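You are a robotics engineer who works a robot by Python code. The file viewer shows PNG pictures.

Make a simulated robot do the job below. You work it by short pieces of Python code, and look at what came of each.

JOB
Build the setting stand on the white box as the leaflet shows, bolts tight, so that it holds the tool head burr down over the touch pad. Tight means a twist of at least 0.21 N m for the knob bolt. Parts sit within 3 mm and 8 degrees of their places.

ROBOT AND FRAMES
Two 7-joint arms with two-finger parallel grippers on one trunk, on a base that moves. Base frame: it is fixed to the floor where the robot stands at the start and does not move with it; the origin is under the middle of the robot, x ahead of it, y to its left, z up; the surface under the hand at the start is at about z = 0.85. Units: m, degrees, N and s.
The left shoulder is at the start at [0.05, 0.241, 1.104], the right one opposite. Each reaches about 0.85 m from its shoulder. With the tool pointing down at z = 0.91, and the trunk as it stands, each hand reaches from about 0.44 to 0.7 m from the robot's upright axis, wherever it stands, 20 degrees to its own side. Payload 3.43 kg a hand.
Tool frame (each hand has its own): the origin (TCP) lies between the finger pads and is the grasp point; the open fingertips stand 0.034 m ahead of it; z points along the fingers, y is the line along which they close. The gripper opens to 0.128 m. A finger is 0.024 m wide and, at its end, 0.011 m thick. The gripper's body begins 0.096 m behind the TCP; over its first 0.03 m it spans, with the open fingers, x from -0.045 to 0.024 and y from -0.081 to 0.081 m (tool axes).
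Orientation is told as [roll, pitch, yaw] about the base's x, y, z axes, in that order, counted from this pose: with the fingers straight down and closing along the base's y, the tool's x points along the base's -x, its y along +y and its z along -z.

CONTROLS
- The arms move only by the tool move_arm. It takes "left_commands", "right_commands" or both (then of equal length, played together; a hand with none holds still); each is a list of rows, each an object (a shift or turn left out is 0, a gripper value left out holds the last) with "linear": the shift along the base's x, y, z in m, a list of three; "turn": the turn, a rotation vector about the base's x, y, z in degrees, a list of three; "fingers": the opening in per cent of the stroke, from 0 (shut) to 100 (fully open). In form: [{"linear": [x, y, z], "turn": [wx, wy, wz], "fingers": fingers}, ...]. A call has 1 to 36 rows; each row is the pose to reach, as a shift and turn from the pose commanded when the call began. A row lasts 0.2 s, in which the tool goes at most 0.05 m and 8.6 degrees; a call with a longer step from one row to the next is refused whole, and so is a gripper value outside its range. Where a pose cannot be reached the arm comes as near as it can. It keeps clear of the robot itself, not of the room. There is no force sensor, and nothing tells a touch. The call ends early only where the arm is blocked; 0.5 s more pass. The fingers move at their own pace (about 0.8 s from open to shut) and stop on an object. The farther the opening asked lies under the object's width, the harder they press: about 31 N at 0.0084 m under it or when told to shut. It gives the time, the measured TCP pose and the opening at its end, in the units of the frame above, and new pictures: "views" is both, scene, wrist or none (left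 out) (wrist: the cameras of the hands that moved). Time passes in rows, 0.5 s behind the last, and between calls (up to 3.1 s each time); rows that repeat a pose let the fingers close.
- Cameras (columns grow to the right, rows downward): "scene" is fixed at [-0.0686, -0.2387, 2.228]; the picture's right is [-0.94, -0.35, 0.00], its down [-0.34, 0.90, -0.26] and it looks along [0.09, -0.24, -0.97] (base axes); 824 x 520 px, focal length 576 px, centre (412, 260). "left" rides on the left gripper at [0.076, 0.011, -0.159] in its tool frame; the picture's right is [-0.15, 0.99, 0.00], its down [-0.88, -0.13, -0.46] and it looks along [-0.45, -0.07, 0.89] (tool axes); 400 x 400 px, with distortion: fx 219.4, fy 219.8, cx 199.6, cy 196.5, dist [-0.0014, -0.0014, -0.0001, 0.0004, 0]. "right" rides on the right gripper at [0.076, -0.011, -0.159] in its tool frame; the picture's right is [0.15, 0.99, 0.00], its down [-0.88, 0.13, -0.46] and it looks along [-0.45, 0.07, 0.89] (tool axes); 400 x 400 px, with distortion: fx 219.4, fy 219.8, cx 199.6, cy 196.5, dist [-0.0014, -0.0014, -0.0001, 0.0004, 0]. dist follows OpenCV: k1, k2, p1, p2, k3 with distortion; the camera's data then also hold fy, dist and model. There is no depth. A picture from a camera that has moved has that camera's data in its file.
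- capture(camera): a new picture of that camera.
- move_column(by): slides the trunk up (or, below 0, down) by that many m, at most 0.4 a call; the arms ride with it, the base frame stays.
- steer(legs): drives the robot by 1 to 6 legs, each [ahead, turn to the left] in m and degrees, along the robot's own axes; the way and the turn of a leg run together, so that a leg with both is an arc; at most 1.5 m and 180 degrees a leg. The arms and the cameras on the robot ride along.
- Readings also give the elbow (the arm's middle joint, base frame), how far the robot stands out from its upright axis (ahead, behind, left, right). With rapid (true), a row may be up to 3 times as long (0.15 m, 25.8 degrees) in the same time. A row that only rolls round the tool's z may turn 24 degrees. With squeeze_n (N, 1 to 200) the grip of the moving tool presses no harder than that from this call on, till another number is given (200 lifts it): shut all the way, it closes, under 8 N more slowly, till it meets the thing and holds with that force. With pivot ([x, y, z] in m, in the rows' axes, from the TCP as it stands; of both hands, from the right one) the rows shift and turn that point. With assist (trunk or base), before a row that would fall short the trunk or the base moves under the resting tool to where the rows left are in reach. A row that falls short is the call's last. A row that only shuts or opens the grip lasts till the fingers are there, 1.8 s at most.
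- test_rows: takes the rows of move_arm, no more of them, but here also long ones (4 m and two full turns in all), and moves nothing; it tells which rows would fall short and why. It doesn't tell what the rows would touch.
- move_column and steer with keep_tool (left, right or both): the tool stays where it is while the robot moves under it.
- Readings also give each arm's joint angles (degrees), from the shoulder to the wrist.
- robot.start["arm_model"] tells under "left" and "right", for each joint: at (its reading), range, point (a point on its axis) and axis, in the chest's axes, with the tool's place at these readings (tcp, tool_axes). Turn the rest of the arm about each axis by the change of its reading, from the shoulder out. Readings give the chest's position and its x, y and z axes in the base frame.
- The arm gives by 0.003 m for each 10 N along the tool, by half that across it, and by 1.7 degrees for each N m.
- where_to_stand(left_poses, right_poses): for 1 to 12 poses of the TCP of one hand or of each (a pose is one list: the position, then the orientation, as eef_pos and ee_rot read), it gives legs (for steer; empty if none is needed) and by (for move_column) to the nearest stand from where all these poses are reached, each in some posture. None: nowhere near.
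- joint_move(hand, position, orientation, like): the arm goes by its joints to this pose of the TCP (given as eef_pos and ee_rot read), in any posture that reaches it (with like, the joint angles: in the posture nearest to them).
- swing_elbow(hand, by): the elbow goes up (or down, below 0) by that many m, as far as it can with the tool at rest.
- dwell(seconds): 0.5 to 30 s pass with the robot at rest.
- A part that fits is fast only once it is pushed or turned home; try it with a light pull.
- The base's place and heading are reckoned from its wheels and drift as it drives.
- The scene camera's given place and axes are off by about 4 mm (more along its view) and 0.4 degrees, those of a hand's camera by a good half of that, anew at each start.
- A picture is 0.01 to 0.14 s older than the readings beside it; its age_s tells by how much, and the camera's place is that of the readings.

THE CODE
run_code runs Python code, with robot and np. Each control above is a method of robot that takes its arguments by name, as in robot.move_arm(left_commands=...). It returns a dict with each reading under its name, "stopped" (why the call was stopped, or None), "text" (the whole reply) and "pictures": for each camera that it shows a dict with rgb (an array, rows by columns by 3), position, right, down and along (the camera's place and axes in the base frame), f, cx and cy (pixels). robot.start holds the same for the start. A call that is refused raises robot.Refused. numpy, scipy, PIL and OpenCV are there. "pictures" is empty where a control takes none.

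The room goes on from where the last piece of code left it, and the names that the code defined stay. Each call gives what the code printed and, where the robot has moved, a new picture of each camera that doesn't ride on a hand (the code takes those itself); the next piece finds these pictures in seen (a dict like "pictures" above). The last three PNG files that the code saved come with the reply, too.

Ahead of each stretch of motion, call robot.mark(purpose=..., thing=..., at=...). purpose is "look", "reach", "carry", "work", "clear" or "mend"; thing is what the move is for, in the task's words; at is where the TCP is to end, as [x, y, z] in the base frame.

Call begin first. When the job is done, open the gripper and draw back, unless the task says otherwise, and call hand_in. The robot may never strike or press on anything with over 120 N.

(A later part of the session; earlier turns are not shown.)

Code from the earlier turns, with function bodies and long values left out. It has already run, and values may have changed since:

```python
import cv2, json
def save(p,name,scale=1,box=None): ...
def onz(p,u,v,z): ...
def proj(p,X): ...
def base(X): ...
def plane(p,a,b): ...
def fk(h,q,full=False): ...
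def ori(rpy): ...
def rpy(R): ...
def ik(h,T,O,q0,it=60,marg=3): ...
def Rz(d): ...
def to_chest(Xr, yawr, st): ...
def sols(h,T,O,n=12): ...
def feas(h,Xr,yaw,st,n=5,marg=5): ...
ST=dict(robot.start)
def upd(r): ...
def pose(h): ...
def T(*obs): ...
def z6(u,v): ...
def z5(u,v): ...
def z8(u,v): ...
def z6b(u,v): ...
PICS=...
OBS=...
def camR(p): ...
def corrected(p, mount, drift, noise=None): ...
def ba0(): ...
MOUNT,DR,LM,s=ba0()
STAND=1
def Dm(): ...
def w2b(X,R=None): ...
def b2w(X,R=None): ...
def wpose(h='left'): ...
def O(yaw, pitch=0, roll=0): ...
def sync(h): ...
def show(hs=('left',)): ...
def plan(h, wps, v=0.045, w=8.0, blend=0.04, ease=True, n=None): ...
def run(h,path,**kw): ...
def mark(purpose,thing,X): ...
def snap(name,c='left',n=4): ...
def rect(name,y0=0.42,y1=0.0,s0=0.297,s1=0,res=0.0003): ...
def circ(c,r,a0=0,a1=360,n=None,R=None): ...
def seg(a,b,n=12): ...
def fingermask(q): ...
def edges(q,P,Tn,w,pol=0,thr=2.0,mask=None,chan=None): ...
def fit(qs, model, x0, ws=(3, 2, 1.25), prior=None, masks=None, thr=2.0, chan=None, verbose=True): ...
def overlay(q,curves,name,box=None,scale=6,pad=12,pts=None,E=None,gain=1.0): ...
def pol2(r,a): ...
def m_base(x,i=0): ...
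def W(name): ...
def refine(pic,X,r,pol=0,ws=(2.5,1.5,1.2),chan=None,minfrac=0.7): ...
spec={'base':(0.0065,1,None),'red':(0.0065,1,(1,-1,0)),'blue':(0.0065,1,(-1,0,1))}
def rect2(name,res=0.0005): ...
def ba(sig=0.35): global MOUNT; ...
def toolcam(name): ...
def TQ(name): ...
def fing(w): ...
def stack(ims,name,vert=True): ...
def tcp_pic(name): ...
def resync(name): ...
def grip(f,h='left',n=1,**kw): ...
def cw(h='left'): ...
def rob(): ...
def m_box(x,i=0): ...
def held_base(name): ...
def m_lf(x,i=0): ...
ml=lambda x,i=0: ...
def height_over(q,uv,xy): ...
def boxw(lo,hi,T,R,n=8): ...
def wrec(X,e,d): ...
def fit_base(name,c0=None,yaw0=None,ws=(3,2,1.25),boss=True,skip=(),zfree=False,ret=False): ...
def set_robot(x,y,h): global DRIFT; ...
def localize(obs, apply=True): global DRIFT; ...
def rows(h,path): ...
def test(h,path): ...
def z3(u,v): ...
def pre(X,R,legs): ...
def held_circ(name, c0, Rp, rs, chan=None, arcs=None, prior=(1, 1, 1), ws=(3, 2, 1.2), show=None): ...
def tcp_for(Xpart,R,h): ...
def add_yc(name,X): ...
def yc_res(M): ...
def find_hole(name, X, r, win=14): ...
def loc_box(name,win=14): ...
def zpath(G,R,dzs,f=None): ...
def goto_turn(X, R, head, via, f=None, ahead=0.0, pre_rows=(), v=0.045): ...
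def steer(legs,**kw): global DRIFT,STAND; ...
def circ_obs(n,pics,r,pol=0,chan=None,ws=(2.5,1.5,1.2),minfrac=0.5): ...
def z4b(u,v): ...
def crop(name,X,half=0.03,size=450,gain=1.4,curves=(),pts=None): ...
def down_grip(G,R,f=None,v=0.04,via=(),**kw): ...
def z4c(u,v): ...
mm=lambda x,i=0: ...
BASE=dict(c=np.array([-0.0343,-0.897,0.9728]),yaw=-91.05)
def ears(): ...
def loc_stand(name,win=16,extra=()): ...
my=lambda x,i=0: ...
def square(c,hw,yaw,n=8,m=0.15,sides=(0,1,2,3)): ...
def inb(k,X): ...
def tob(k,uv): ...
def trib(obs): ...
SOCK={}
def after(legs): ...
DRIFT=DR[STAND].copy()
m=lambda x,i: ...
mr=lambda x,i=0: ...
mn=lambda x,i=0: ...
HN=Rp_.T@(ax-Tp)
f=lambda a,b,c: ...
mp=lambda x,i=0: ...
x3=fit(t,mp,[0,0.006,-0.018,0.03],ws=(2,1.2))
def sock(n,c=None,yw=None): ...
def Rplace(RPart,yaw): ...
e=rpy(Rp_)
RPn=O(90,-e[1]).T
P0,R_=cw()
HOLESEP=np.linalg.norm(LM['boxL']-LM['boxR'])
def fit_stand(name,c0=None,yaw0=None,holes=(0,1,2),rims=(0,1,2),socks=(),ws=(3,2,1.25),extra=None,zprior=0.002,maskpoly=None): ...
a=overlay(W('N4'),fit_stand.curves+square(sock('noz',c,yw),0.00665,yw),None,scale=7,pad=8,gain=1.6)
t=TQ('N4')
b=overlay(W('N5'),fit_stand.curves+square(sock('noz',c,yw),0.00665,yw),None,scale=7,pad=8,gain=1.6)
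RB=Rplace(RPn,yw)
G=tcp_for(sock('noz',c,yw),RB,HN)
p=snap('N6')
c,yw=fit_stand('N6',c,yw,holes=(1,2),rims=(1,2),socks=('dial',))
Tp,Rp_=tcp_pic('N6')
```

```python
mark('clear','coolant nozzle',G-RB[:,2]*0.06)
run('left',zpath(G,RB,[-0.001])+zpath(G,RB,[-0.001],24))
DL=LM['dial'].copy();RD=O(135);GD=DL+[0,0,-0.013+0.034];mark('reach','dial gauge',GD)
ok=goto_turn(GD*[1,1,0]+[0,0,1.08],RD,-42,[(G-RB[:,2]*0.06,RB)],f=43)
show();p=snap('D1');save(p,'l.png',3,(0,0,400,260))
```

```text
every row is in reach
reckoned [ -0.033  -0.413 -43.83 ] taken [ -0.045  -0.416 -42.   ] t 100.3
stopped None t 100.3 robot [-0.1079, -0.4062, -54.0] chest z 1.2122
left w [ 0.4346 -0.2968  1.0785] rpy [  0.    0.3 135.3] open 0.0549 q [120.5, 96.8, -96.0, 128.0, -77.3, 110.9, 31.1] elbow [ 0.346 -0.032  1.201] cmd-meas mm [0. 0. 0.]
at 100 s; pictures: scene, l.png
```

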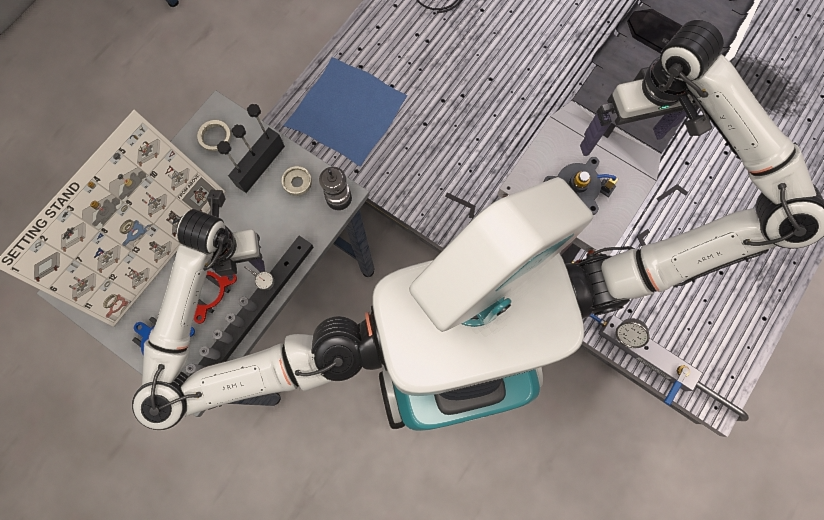

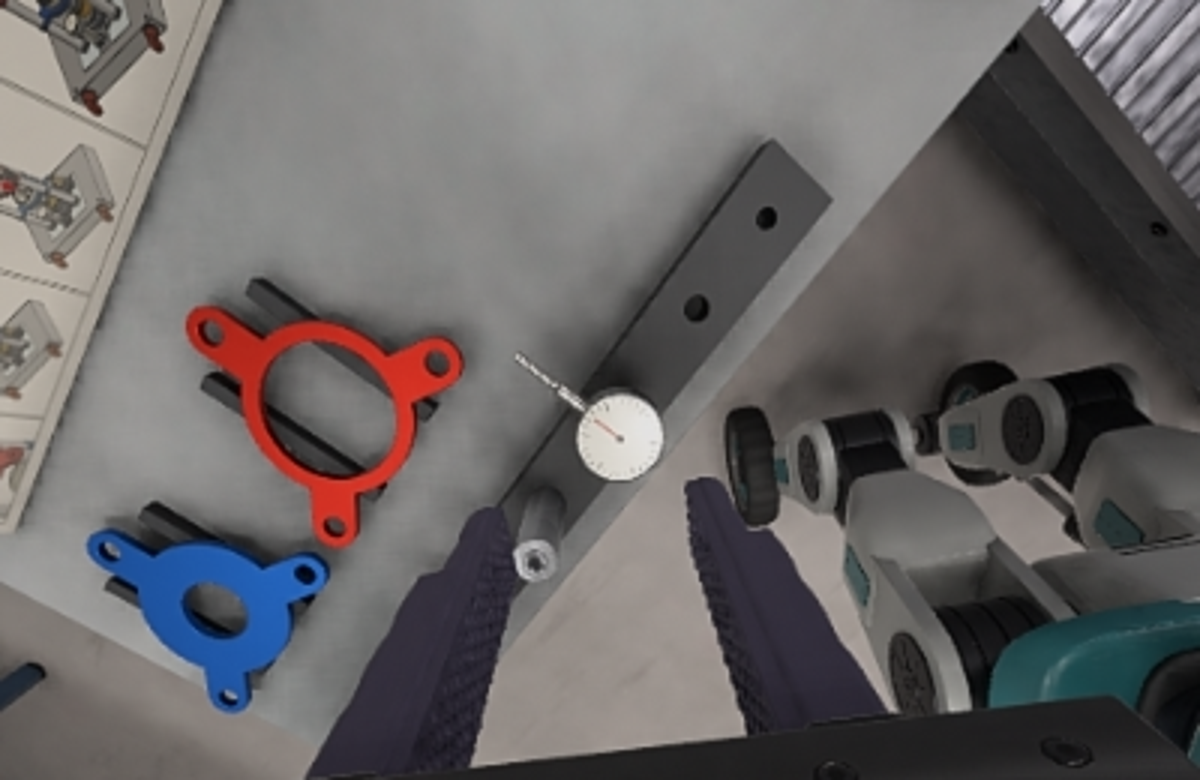

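```python
def steer(legs,**kw):
    global DRIFT,STAND
    a=rob();goal=after(legs)
    r=upd(robot.steer(legs=legs,**kw));STAND+=1;old=rob()
    if r['stopped']: print('STOPPED',r['stopped'])
    goal=np.array([old[0],old[1],a[2]+(old[2]-a[2])*1.032])
    set_robot(*goal);sync('left');sync('right');print('taken',rob().round(3),'t',ST['time_s'])
LM['nozhole']=np.array([0.438,-0.3632,0.879])
localize([('D1',LM['redC'],z3(211,333)),('D1',LM['redA'],z3(437,364)),('D1',LM['redB'],z3(335,527)),('D1',LM['padhole'],z3(766,218)),('D1',LM['blueC'],z3(109,550)),('D1',LM['dial'],z3(619,438))])
for n in ['redA','redB','redC','blueA','blueB','blueC']: circ_obs(n,['D1'],0.006,1,chan=spec[n[:-1]][2])
circ_obs('padhole',['D1'],0.0046,1);circ_obs('nozhole',['D1','N3'],0.0063,1);circ_obs('dial',['D1'],0.02,-1);OBS['sp1']['D1']=z3(536,562)
ba();DRIFT=DR[STAND].copy()
for n in ['dial','padhole','nozhole','sp1','redA','redB','redC','blueA','blueB','blueC']: print(n,LM[n])
resync('D1');DL=onz(W('D1'),*OBS['dial']['D1'],LM['dial'][2]);GD=DL+[0,0,-0.013+0.034]
down_grip(GD,RD,via=[(GD+[0,0,0.1],RD)]);show()
p=snap('D2');Tp,Rp_=tcp_pic('D2');print(Tp,GD,rpy(Rp_));save(p,'l.png',6,(110,70,270,240))
```

```text
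localized [ -0.045  -0.416 -42.   ] -> [ -0.035  -0.415 -41.511] res [ 0.2 -0.  -0.2 -0.2 -0.4 -0.4 -0.1  0.   0.4  0.1  0.1  0.3]
redA D1 (array([0.4, 0.1]), np.float64(6.2)) | 
redB D1 (array([0.3, 0.4]), np.float64(5.9)) | 
redC D1 (array([-0.1, -0. ]), np.float64(5.9)) | 
blueA D1 (array([0.3, 0.4]), np.float64(5.7)) | 
blueB D1 (array([0.5, 0.3]), np.float64(5.6)) | 
blueC D1 (array([-0.2,  0.5]), np.float64(5.9)) | 
padhole D1 (array([0.3, 0.2]), np.float64(4.8)) | 
nozhole D1 (array([-0.2,  0.1]), np.float64(6.2)) | nozhole N3 (array([-0.5, -0.1]), np.float64(6.3)) | 
dial D1 (array([ 0.3, -0. ]), np.float64(19.8)) | 
rms 0.4397180966182033 left [-0.0955 -1.0125 -0.5703 -1.0039  0.6787 -0.7824] sd [0.2884 0.8887 0.725  1.4042 1.1563 1.387 ]
dial [ 0.4383 -0.2972  0.9351]
padhole [ 0.4383 -0.4125  0.8789]
nozhole [ 0.4382 -0.3624  0.8765]
sp1 [ 0.4382 -0.2325  0.9587]
redA [ 0.5295 -0.2581  0.8702]
redB [ 0.5298 -0.1409  0.8707]
redC [ 0.6313 -0.1994  0.8704]
blueA [ 0.5296 -0.101   0.8705]
blueB [0.5297 0.016  0.8705]
blueC [ 0.6314 -0.0425  0.87  ]
every row is in reach
stopped None t 102.6 robot [-0.1079, -0.4062, -54.0] chest z 1.2122
left w [ 0.4359 -0.2986  0.9559] rpy [  0.   -0.3 134.8] open 0.0413 q [104.9, 99.9, -108.2, 132.7, -94.1, 89.4, 29.7] elbow [ 0.338 -0.015  1.2  ] cmd-meas mm [2.5 1.3 0.2]
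[ 0.4372 -0.2974  0.9567] [ 0.4385 -0.2973  0.9561] [ -0.0032  -0.2812 134.9072]
at 103 s; pictures: scene, l.png
```

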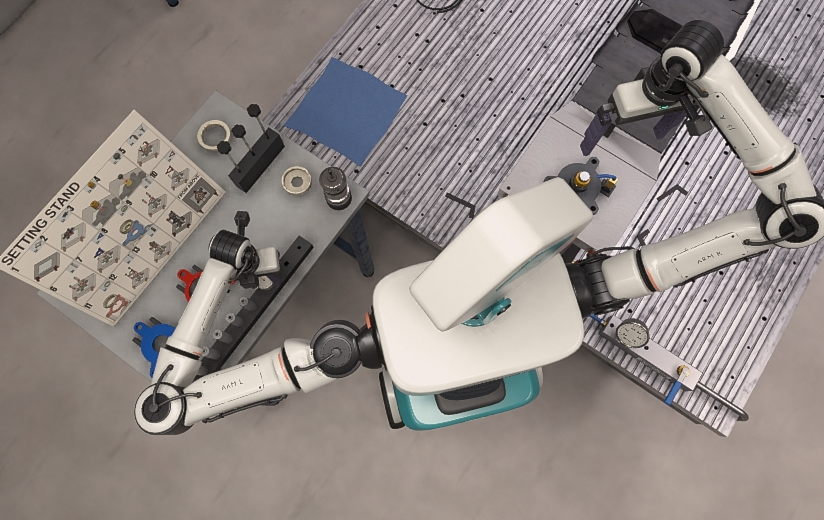

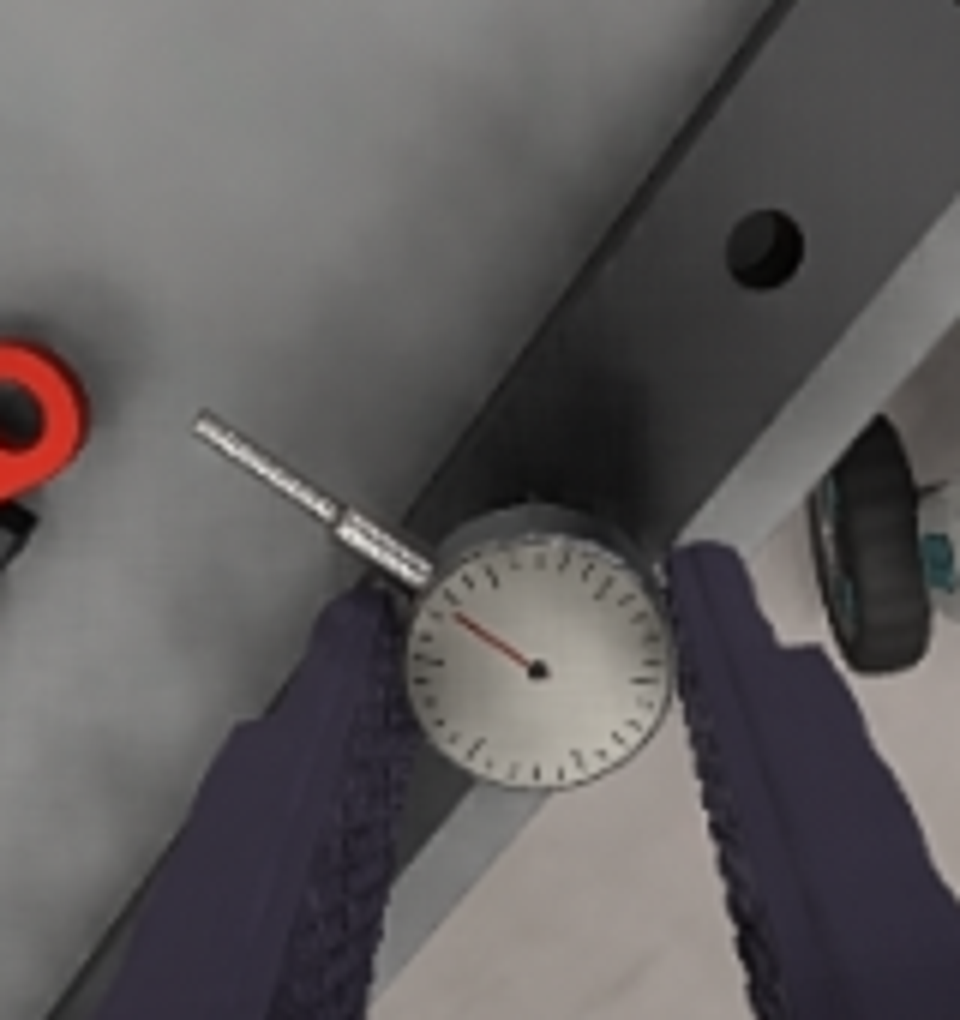

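```python
t=TQ('D2');RPd=Rp_.T
md=lambda x,i=0:[circ(x[:3],0.0199,n=80,R=RPd)+(-1,)]
xd=fit(t,md,Rp_.T@(DL-Tp),ws=(3,2,1.2),masks=[fingermask(t)]);print('expected',Rp_.T@(DL-Tp))
circ_obs('nozhole',['D2'],0.0063,1);q=W('D2');h=onz(q,*OBS['nozhole']['D2'],0.8793);h1=onz(W('D1'),*OBS['nozhole']['D1'],0.8793);print('by hole',Rp_.T@(h+(DL-h1)-Tp))
def z6c(u,v): return (110+u/6,70+v/6)
tip=onz(q,*z6c(200,420),0.928);cc=Tp+Rp_@xd;print('plunger dir',np.degrees(np.arctan2(*(tip-cc)[1::-1])),np.linalg.norm((tip-cc)[:2]))
HD=xd+RPd[:,2]*(-(0.9351-0.8793));print(HD)
RB=Rplace(RPd,BASE['yaw']);P0,R_=cw();mark('carry','dial gauge',tcp_for(sock('dial'),RB,HD))
goto_turn(tcp_for(sock('dial')+[0,0,0.06],RB,HD),RB,-108,[(P0+[0,0,0.075],R_),(P0+[-0.02,-0.06,0.13],O(128))],v=0.04)
show();p=snap('D3');save(p,'l.png',3,(0,0,400,260))
```

```text
fit [-0.0013 -0.0002  0.025 ] n 62 med px 0.12
expected [ 0.0009 -0.001   0.0216]
nozhole D2 (array([0.8, 0.5]), np.float64(6.5)) | 
by hole [ 0.0005 -0.0002  0.0216]
plunger dir -1.3188943324732223 0.060364239308658606
[-0.001  -0.0002  0.0808]
every row is in reach
taken [  -0.035   -0.416 -107.832] t 108.9
stopped None t 108.9 robot [-0.109, -0.4081, -118.2] chest z 1.2119
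left w [-0.0466 -0.8387  1.1251] rpy [ 0.2 -0.3 44. ] open 0.0413 q [115.4, 34.1, -93.5, 104.8, -66.6, 95.1, 42.8] elbow [ 0.25  -0.815  1.329] cmd-meas mm [0. 0. 0.]
at 109 s; pictures: scene, l.png
```

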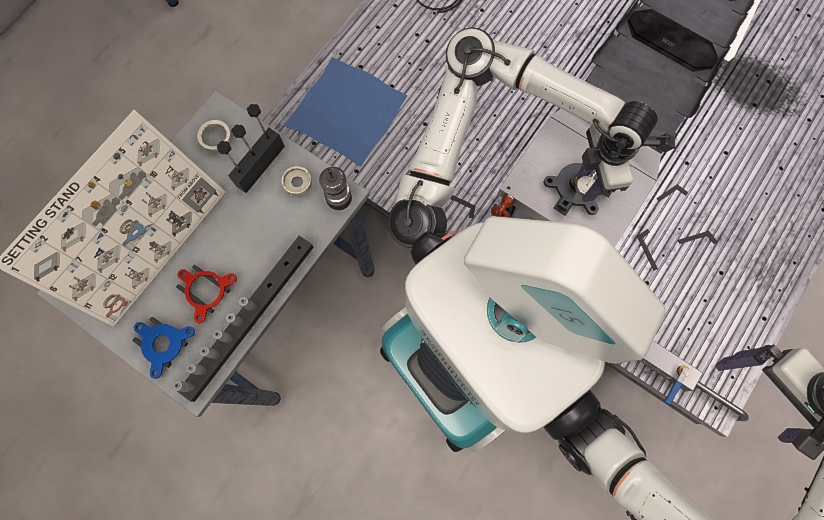

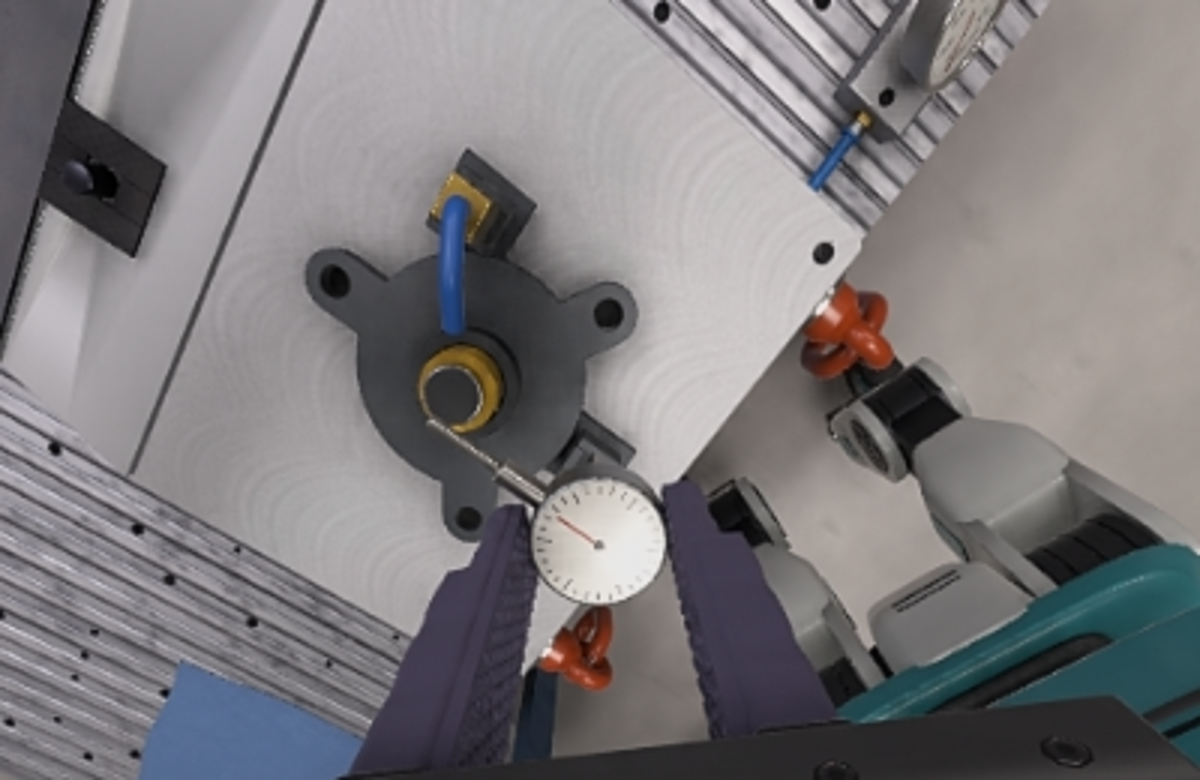

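```python
t=TQ('D3');md=lambda x,i=0:[circ([x[0],x[1],0.0216],x[2],n=80,R=RPd)+(-1,)]
xd=fit(t,md,[0,0,0.0197],ws=(2,1.2),masks=[fingermask(t)]);xd2=fit(TQ('D2'),md,[0,0,0.0197],ws=(2,1.2),masks=[fingermask(TQ('D2'))])
HD=np.array([(xd[0]+0.0003)/2+0.0001,0,0.0216])+RPd[:,2]*(-(0.9351-0.8793));print(HD)
loc_stand('D3');c,yw=fit_stand('D3')
resync('D3');RB=Rplace(RPd,yw+0.6);G=tcp_for(sock('dial',c,yw),RB,HD)
run('left',plan('left',[(G+[0,0,0.020],RB)],v=0.016));p=snap('D4')
c,yw=fit_stand('D4',c,yw);Tp,Rp_=tcp_pic('D4');print('foot - socket mm',(Tp+Rp_@HD-sock('dial',c,yw))*1e3,rpy(Rp_),yw)
ft=Tp+Rp_@HD
a=overlay(W('D4'),fit_stand.curves+square(sock('dial',c,yw),0.00665,yw),None,scale=6,pad=8,gain=1.6)
b=crop('D4',ft,0.025,700,2.2,curves=square(ft+[0,0,-0.016],0.006,yw,n=4,m=0));stack([a,b],'o.png',vert=False)
```

```text
fit [0.0007 0.     0.02  ] n 60 med px 0.21
fit [ 0.0002 -0.      0.0195] n 62 med px 0.12
[0.0009 0.     0.0774]
5 marks localized [  -0.035   -0.416 -107.832] -> [  -0.031   -0.415 -108.547] res [-6.7 -2.8 -0.3 -0.3  0.3  0.8  0.7  0.2  0.2 -0.1]
fit [-0.0344 -0.8976  0.9729 -0.0915] n 144 med px 0.09
fit [-0.0351 -0.8968  0.9741 -0.0915] n 152 med px 0.09
foot - socket mm [ 0.3647  0.0668 20.4608] [ 0.1444 -0.3065 44.1723] -91.46604627908494
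at 110 s; pictures: scene, o.png
```

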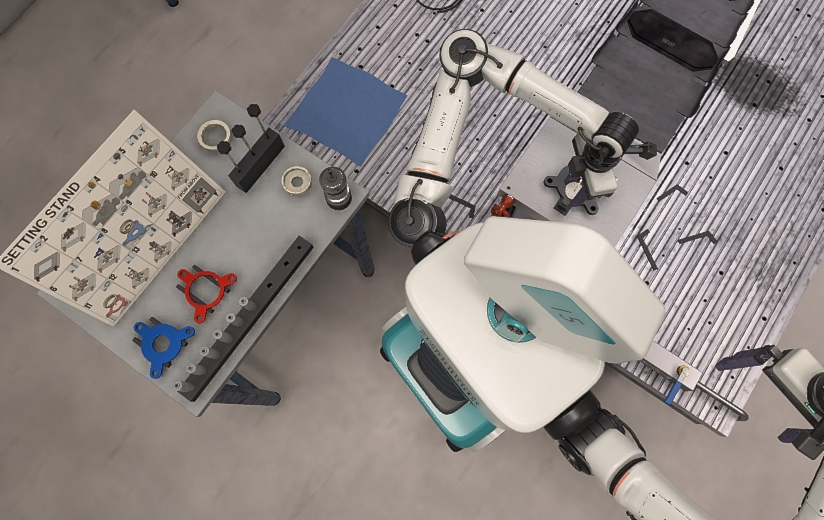

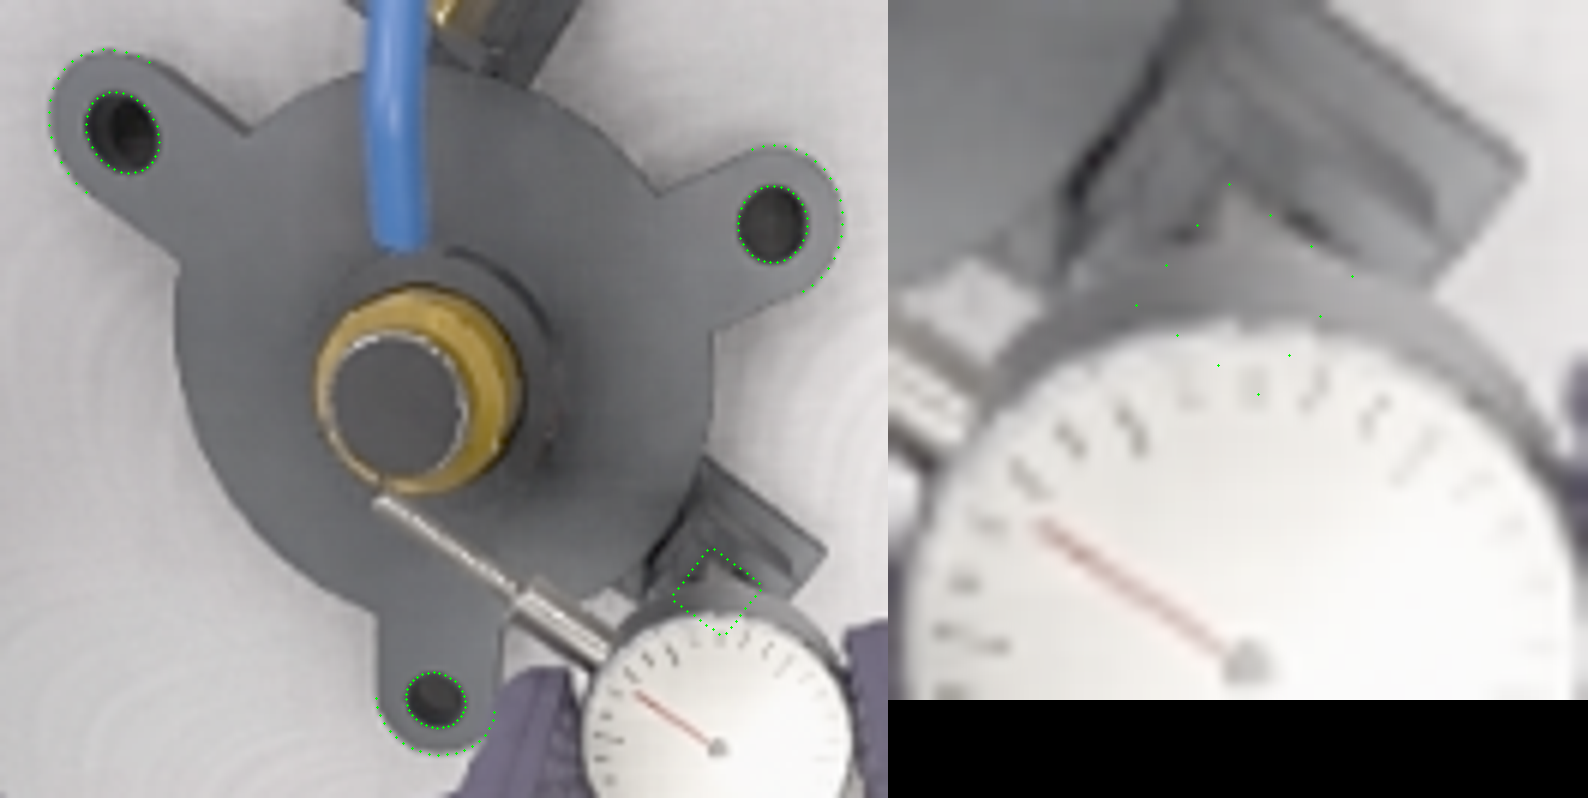

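```python
resync('D4');RB=Rplace(RPd,yw+0.6);G=tcp_for(sock('dial',c,yw),RB,HD);mark('work','dial gauge',G)
run('left',zpath(G,RB,[0.019,0.016,0.012,0.006,0.0,-0.003]));show()
p=snap('D5');c,yw=fit_stand('D5',c,yw);Tp,Rp_=tcp_pic('D5');print('foot - socket mm',(Tp+Rp_@HD-sock('dial',c,yw))*1e3,rpy(Rp_),yw,'cmd-tcp',(cw()[0]-Tp)*1e3)
xd2=fit(TQ('D5'),md,[0,0,0.0197],ws=(2,1.2),masks=[fingermask(TQ('D5'))])
save(p,'l.png',4,(60,30,320,240))
```

```text
stopped None t 111.5 robot [-0.109, -0.4081, -118.2] chest z 1.2121
left w [-0.0334 -0.8311  1.0623] rpy [ 0.1 -0.2 44.1] open 0.0413 q [109.7, 37.7, -97.0, 112.0, -73.5, 89.2, 46.0] elbow [ 0.264 -0.821  1.297] cmd-meas mm [ 0.4  0.6 -2.6]
fit [-0.0349 -0.8969  0.9726 -0.0913] n 148 med px 0.08
foot - socket mm [-0.2246 -0.1139  0.3591] [-0.0306 -0.216  44.2359] -91.3486520913235 cmd-tcp [ 0.0889  0.1596 -1.8729]
fit [0.0008 0.     0.02  ] n 61 med px 0.2
at 112 s; pictures: scene, l.png
```

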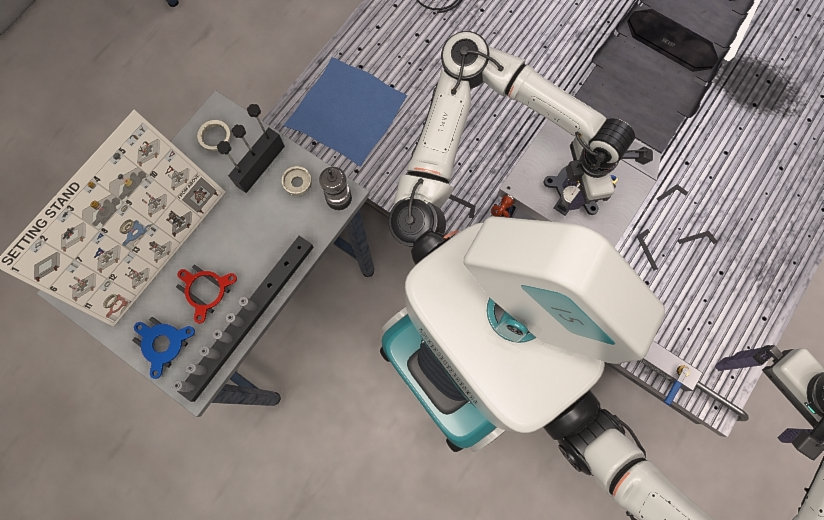

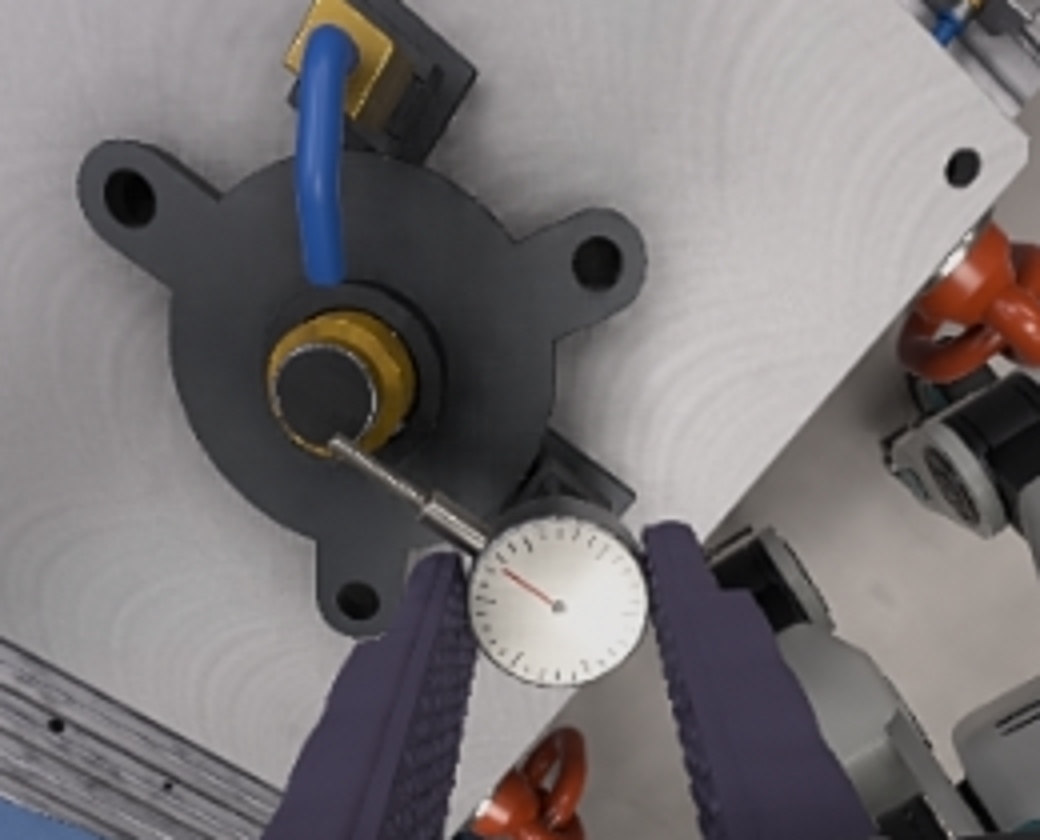

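```python
BASE=dict(c=np.array([-0.0345,-0.8972,0.9728]),yaw=-91.3)
mark('clear','dial gauge',G+[0,0,0.05])
run('left',zpath(G,RB,[-0.0005])+zpath(G,RB,[-0.0005],43))
SP=[np.array([0.4382,-0.2325+0.045*k,0.959]) for k in range(6)]
RS=O(90);mark('reach','spacer 1',SP[0]+[0,0,0.008])
ok=goto_turn(SP[0]*[1,1,0]+[0,0,1.085],RS,-35,[(G+[0,0,0.04],RB)],f=32)
show();p=snap('A1');save(p,'l.png',3,(0,0,400,260))
```

```text
every row is in reach
taken [ -0.034  -0.41  -35.688] t 118.3
stopped None t 118.3 robot [-0.1113, -0.4032, -47.6] chest z 1.2089
left w [ 0.4506 -0.2296  1.083 ] rpy [-0.2  0.3 89.6] open 0.0411 q [113.3, 96.5, -88.7, 123.8, -78.0, 111.3, -25.2] elbow [0.316 0.018 1.205] cmd-meas mm [0. 0. 0.]
at 118 s; pictures: scene, l.png
```

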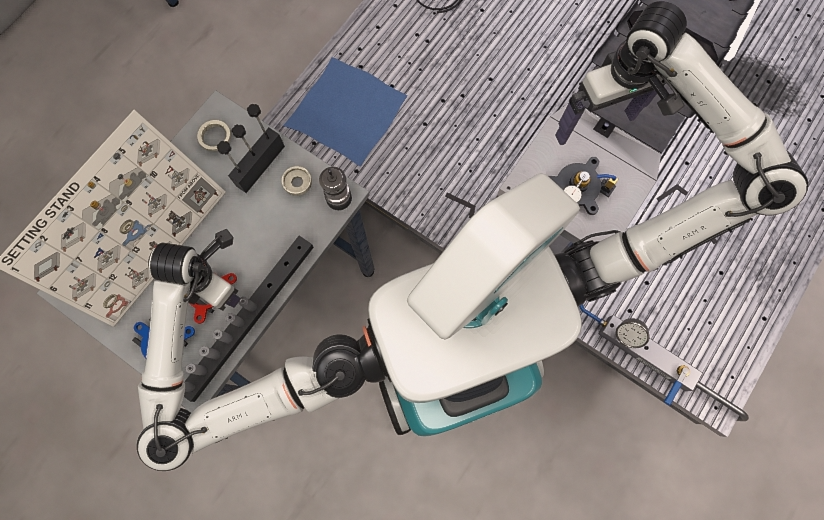

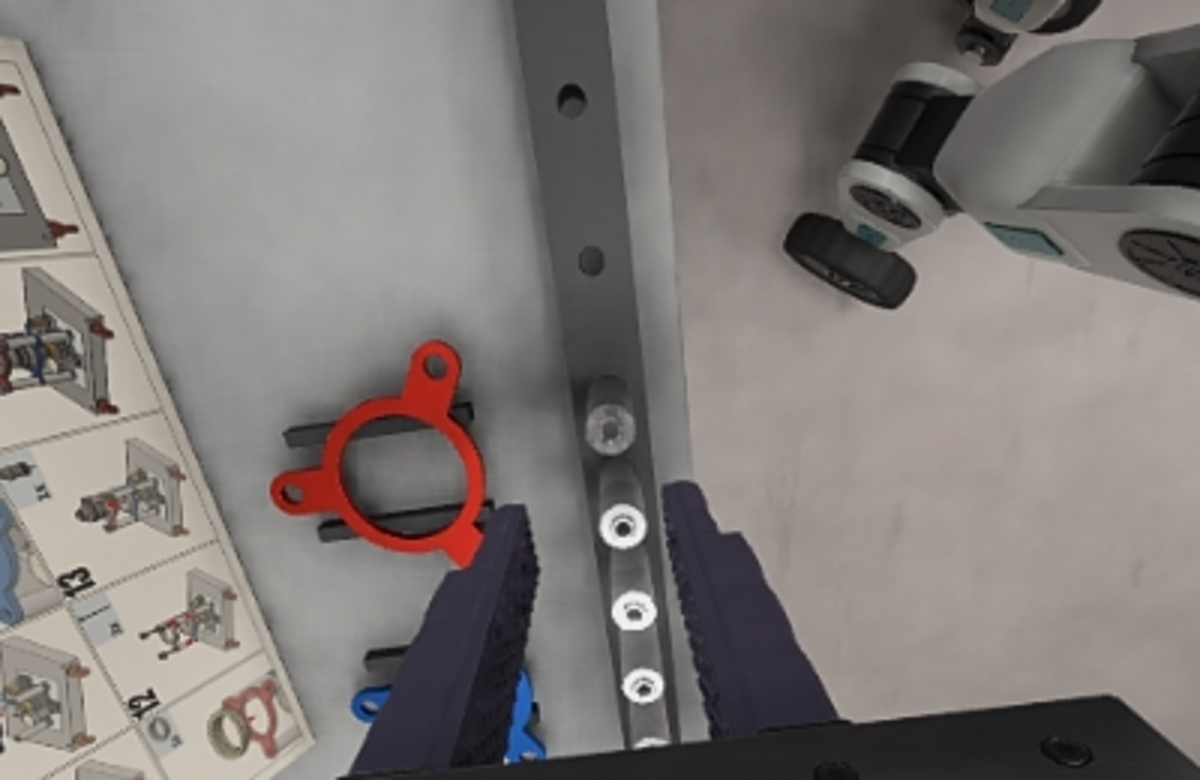

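```python
LM['dialhole']=np.array([0.4382,-0.2975,0.879])
localize([('A1',LM['redC'],z3(292,493)),('A1',LM['redA'],z3(435,364)),('A1',LM['nozhole']*[1,1,0]+[0,0,.879],z3(571,100)),('A1',LM['dialhole'],z3(592,260)),('A1',LM['leafA'],z3(23,40))])
for n in ['redA','redC']: circ_obs(n,['A1'],0.006,1,chan=spec[n[:-1]][2])
circ_obs('nozhole',['A1'],0.0063,1);OBS['leafA']['A1']=z3(23,40)
for k in range(6): LM[f'sh{k}']=SP[k]+[0,0,-0.004];OBS.pop(f'sp{k+1}',None)
for k in range(6): circ_obs(f'sh{k}',['A1','L0','L1','S3']+(['D1','N1'] if k==0 else []),0.011,-1,minfrac=0.7)
ba();DRIFT=DR[STAND].copy()
for k in range(6): print(k,LM[f'sh{k}'],{p:np.round(proj(W(p),LM[f'sh{k}'])[0]-uv,1) for p,uv in OBS.get(f'sh{k}',{}).items()})
stack([crop(p,LM[n],0.02,340,1.2,curves=[circ(LM[n],.011,n=24)]) for p,n in [('A1','sh0'),('A1','sh1'),('A1','sh2'),('D1','sh0')]],'o.png',vert=False)
```

```text
localized [ -0.034  -0.41  -35.688] -> [ -0.037  -0.413 -34.675] res [-0.  -0.1  0.1  0.5  0.3 -0.  -0.  -0.2 -0.4  0. ]
redA A1 (array([0.3, 0.4]), np.float64(6.1)) | 
redC A1 (array([0.3, 0.5]), np.float64(5.6)) | 
nozhole A1 (array([-0.2,  0.2]), np.float64(6.5)) | 
sh0 A1 (array([0.1, 1.2]), np.float64(10.9)) | sh0 L0 (array([-1. ,  0.5]), np.float64(10.7)) | sh0 L1 (array([0.9, 0.2]), np.float64(10.7)) | sh0 S3 (array([-0.4, -0.2]), np.float64(10.3)) | sh0 D1 (array([-0.6,  0.8]), np.float64(10.6)) | sh0 N1 (array([0.3, 1.4]), np.float64(10.9)) | 
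sh1 A1 (array([0.2, 1.5]), np.float64(10.8)) | sh1 L0 (array([-0.7,  0.4]), np.float64(10.5)) | sh1 L1 (array([1.1, 0. ]), np.float64(10.6)) | sh1 S3 (array([-0.5, -0.2]), np.float64(10.3)) | 
sh2 A1 (array([0.4, 1.6]), np.float64(11.1)) | sh2 L0 None | sh2 L1 (array([ 1.3, -0. ]), np.float64(10.7)) | sh2 S3 (array([-0.5, -0.2]), np.float64(10.3)) | 
sh3 A1 (array([0.3, 1.6]), np.float64(10.9)) | sh3 L0 (array([-0.4,  0. ]), np.float64(10.1)) | sh3 L1 (array([ 1.5, -0.1]), np.float64(10.9)) | sh3 S3 (array([-0.6, -0.2]), np.float64(10.3)) | 
sh4 A1 None | sh4 L0 (array([-0.4,  0.2]), np.float64(10.3)) | sh4 L1 (array([ 1.6, -0.1]), np.float64(10.8)) | sh4 S3 (array([-0.5, -0.1]), np.float64(10.2)) | 
sh5 A1 None | sh5 L0 (array([-0.4,  0.5]), np.float64(10.3)) | sh5 L1 None | sh5 S3 (array([-0.6,  0. ]), np.float64(10.2)) | 
rms 0.42801079445341755 left [-0.1473 -0.7303 -0.2924 -0.7634  1.0777 -0.4691] sd [0.2833 0.8857 0.7208 1.325  1.122  1.3762]
0 [ 0.4379 -0.2319  0.9583] {'A1': array([ 0., -0.]), 'L0': array([ 0. , -0.1]), 'L1': array([ 0. , -0.1]), 'S3': array([-0.1, -0.1]), 'D1': array([0.1, 0.1]), 'N1': array([-0.2, -0. ])}
1 [ 0.4378 -0.1868  0.9583] {'A1': array([-0., -0.]), 'L0': array([-0.,  0.]), 'L1': array([-0. , -0.1]), 'S3': array([-0.,  0.])}
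2 [ 0.4375 -0.1421  0.9589] {'A1': array([-0.1,  0. ]), 'L1': array([-0.1, -0.1]), 'S3': array([-0. , -0.1])}
3 [ 0.4375 -0.0971  0.9583] {'A1': array([-0.,  0.]), 'L0': array([-0. ,  0.3]), 'L1': array([-0.2, -0.2]), 'S3': array([0., 0.])}
4 [ 0.4375 -0.0524  0.9586] {'L0': array([0.1, 0.1]), 'L1': array([-0.2, -0.2]), 'S3': array([-0. , -0.2])}
5 [ 0.4366 -0.0076  0.9615] {'L0': array([ 0. , -0.1]), 'S3': array([-0.1, -0.1])}
at 118 s; pictures: o.png
```

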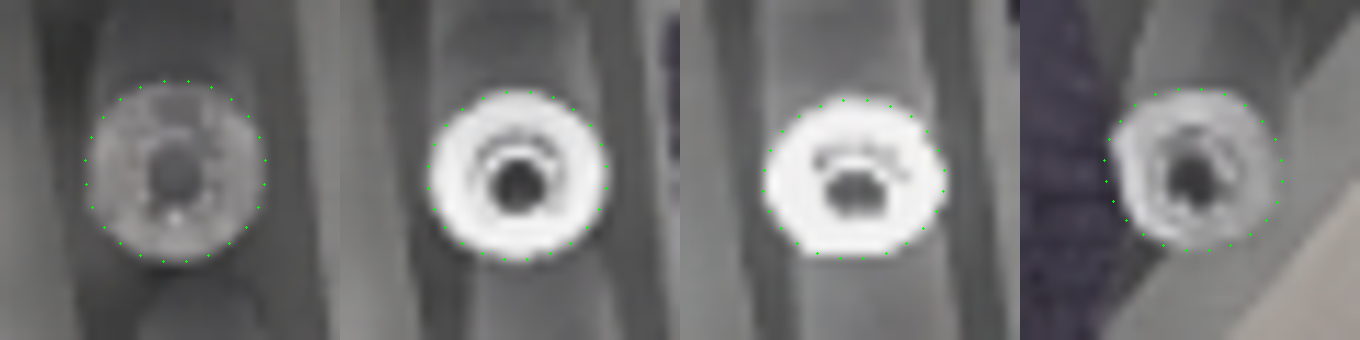

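```python
ZS=0.9587;ZR=0.879
def pick_spacer(k,pic,name):
    o=refine(pic,np.array([SP[k][0],SP[k][1],ZS]),0.011,-1,ws=(3,2,1.2));X=onz(W(pic),*o[0],ZS);print('spacer at',X)
    resync(pic);G=X+[0,0,-0.022+0.034]
    down_grip(G,RS,via=[(G+[0,0,0.06],RS)]);show();snap(name);Tp,Rp_=tcp_pic(name);print('tcp-G',(Tp-G)*1e3,rpy(Rp_),'expected in tool',Rp_.T@(X-Tp))
    return X
X=pick_spacer(0,'A1','A2')
stack([overlay(W('A2'),[],None,box=(160,110,240,220),scale=8,gain=1.6)],'o.png')
```

```text
spacer at [ 0.4379 -0.232   0.9587]
every row is in reach
stopped None t 120.2 robot [-0.1113, -0.4032, -47.6] chest z 1.2089
left w [ 0.4376 -0.2333  0.9709] rpy [ 0.1  0.  89.9] open 0.0211 q [99.8, 100.0, -99.7, 129.3, -91.3, 91.1, -26.2] elbow [0.286 0.029 1.202] cmd-meas mm [ 0.4  1.3 -0.2]
tcp-G [ 1.3615  0.9024 -0.4436] [ 0.0614 -0.0513 89.8263] expected in tool [0.0009 0.0013 0.0116]
at 120 s; pictures: scene, o.png
```

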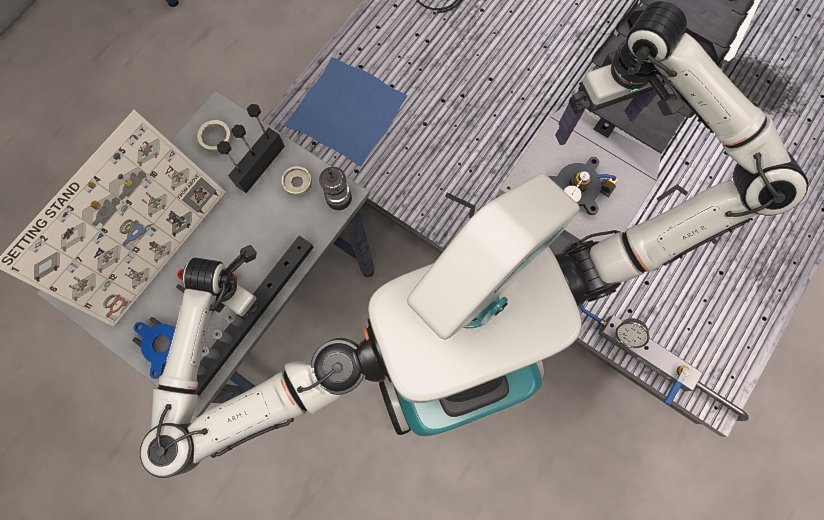

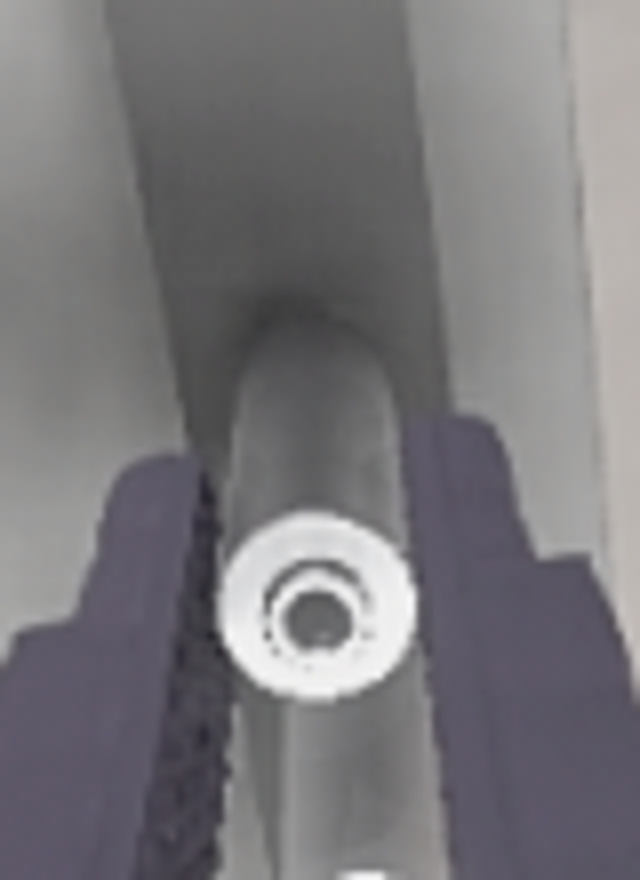

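```python
def carry_spacer(X,yaw,name,head=-108,lift=0.065):
    P0,R_=cw();mark('carry','spacer',X+[0,0,0.092]);H=np.array([X[0],X[1],X[2]+0.092+0.088])
    Xc,Rc=pre(H,O(yaw),[[0,head-rob()[2]]]);mid=P0+0.35*(Xc-P0);mid[2]=max(1.10,P0[2]+0.6*(Xc[2]-P0[2]))
    ok=goto_turn(H,O(yaw),head,[(P0+[0,0,lift],R_),(mid,None)],v=0.042)
    show();snap(name);return ok
RPs=O(90).T
carry_spacer(ears()[2],30,'A3');save(PICS['A3']['p'],'l.png',3,(0,0,400,260))
```

```text
every row is in reach
taken [  -0.035   -0.42  -108.375] t 126.9
stopped None t 126.9 robot [-0.1102, -0.4099, -119.1] chest z 1.2086
left w [-0.1046 -0.8662  1.1519] rpy [-0.   0.2 29.5] open 0.021 q [114.0, 22.7, -89.9, 88.4, -67.9, 99.5, 25.3] elbow [ 0.188 -0.826  1.329] cmd-meas mm [0. 0. 0.]
at 127 s; pictures: scene, l.png
```

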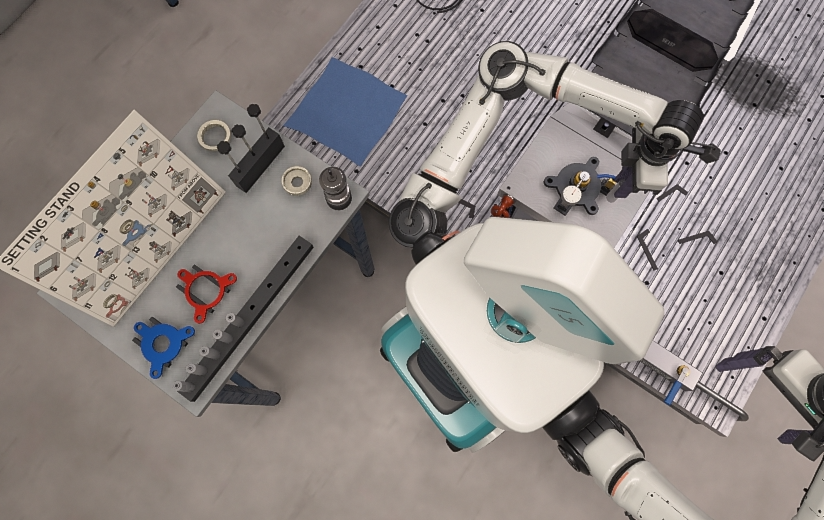

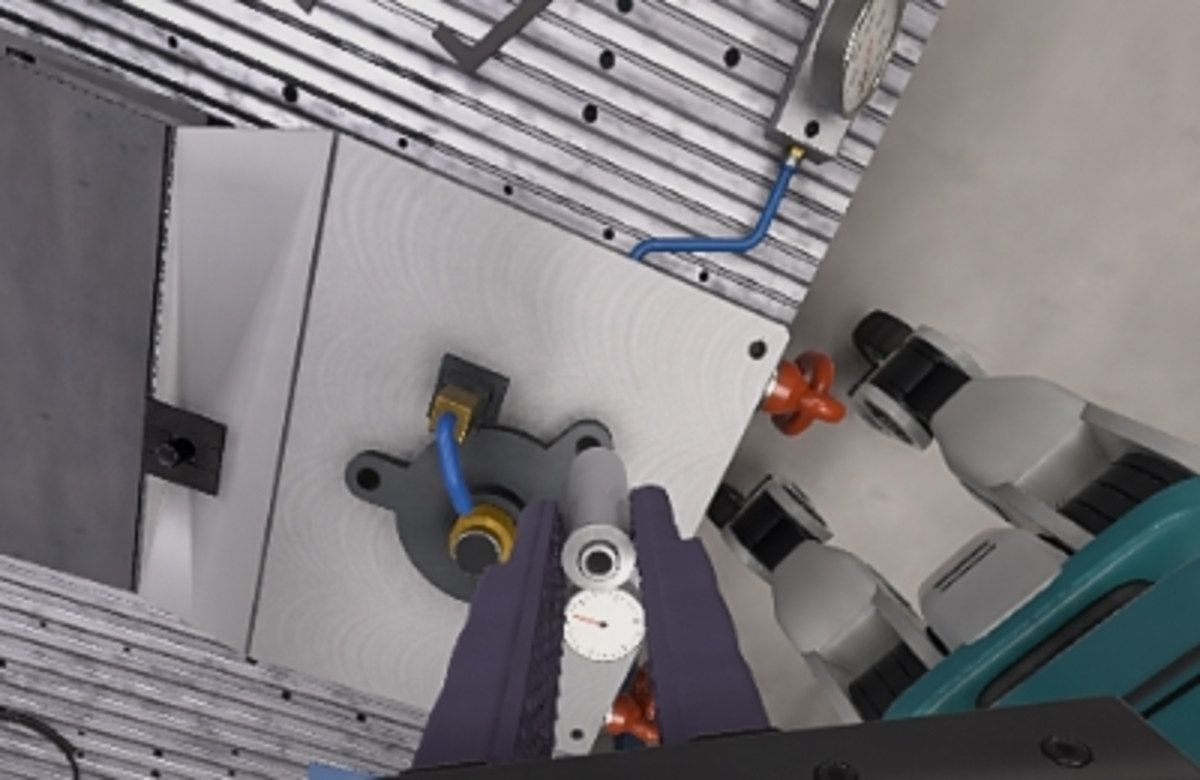

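```python
def silh(cam,A,B,r,t0=0,t1=1,n=12):
    # the two outline lines of a cylinder from A to B as seen from cam
    A=np.array(A);B=np.array(B);ax=(B-A)/np.linalg.norm(B-A);d=cam-A;d-=ax*(d@ax);L=np.linalg.norm(d);d/=L;s=np.cross(ax,d);ca=r/L;sa=np.sqrt(1-ca*ca)
    return [seg(A+(B-A)*t0+r*(ca*d+k*sa*s),A+(B-A)*t1+r*(ca*d+k*sa*s),n) for k in (-1,1)]
def held_spacer(name,zt=0.012,x0=(0.0003,0,0.0003,0)):
    t=TQ(name)
    def m(x,i=0):
        A=np.array([x[0],x[1],zt]);B=np.array([x[2],x[3],zt+0.08])
        return [circ(A,0.011,n=60),circ(B,0.011,-65,75,n=24)]+silh(t['position'],A,B,0.011,0.45,0.95)
    x=fit(t,m,x0,ws=(2,1.5,1.2),masks=[fingermask(t)],prior=[.002,.0005,.002,.001]);held_spacer.curves=m(x)
    A=np.array([x[0],x[1],zt]);B=np.array([x[2],x[3],zt+0.08])
    hull=cv2.convexHull(np.float32(proj(t,np.vstack([circ(A,0.013)[0],circ(B,0.013)[0]]))))[:,0]
    return A,B,hull
loc_stand('A3')
A_,B_,hull=held_spacer('A3');A2_,B2_,_=held_spacer('A2')
c,yw=fit_stand('A3',holes=(0,2),rims=(0,2),maskpoly=hull)
a=overlay(TQ('A3'),held_spacer(  'A3') and held_spacer.curves,None,scale=10,pad=10,gain=1.2)
resync('A3');RB=O(30);G=tcp_for(c+pol2(.068,yw+240),RB,B_)
run('left',plan('left',[(G+[0,0,0.010],RB)],v=0.025));p=snap('A4')
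c,yw=fit_stand('A4',c,yw,holes=(0,),rims=(0,2),maskpoly=hull);A4,B4,_=held_spacer('A4');Tp,Rp_=tcp_pic('A4');print('foot - hole mm',(Tp+Rp_@B_-c-pol2(.068,yw+240))*1e3,rpy(Rp_),yw)
b=overlay(W('A4'),fit_stand.curves+[circ(c+pol2(.068,yw+240),.0064)],None,scale=7,pad=25,gain=1.4);stack([a,b],'o.png',vert=False)
```

```text
3 marks localized [  -0.035   -0.42  -108.375] -> [  -0.032   -0.418 -108.861] res [-0.4 -0.4 -0.  -0.5  0.5  1.3]
fit [-0.0004 -0.     -0.0002 -0.0002] n 75 med px 0.12
fit [ 0.0001  0.0005 -0.0018 -0.0006] n 91 med px 0.24
fit [-0.0336 -0.897   0.9721 -0.0912] n 80 med px 0.16
fit [-0.0004 -0.     -0.0002 -0.0002] n 75 med px 0.12
fit [-0.0355 -0.8972  0.9721 -0.0902] n 68 med px 0.1
fit [ 0.0004  0.     -0.0002 -0.0001] n 74 med px 0.14
foot - hole mm [ 0.965   1.2138 10.2155] [ 0.1392  0.2484 29.981 ] -90.24271993216614
at 128 s; pictures: scene, o.png
```

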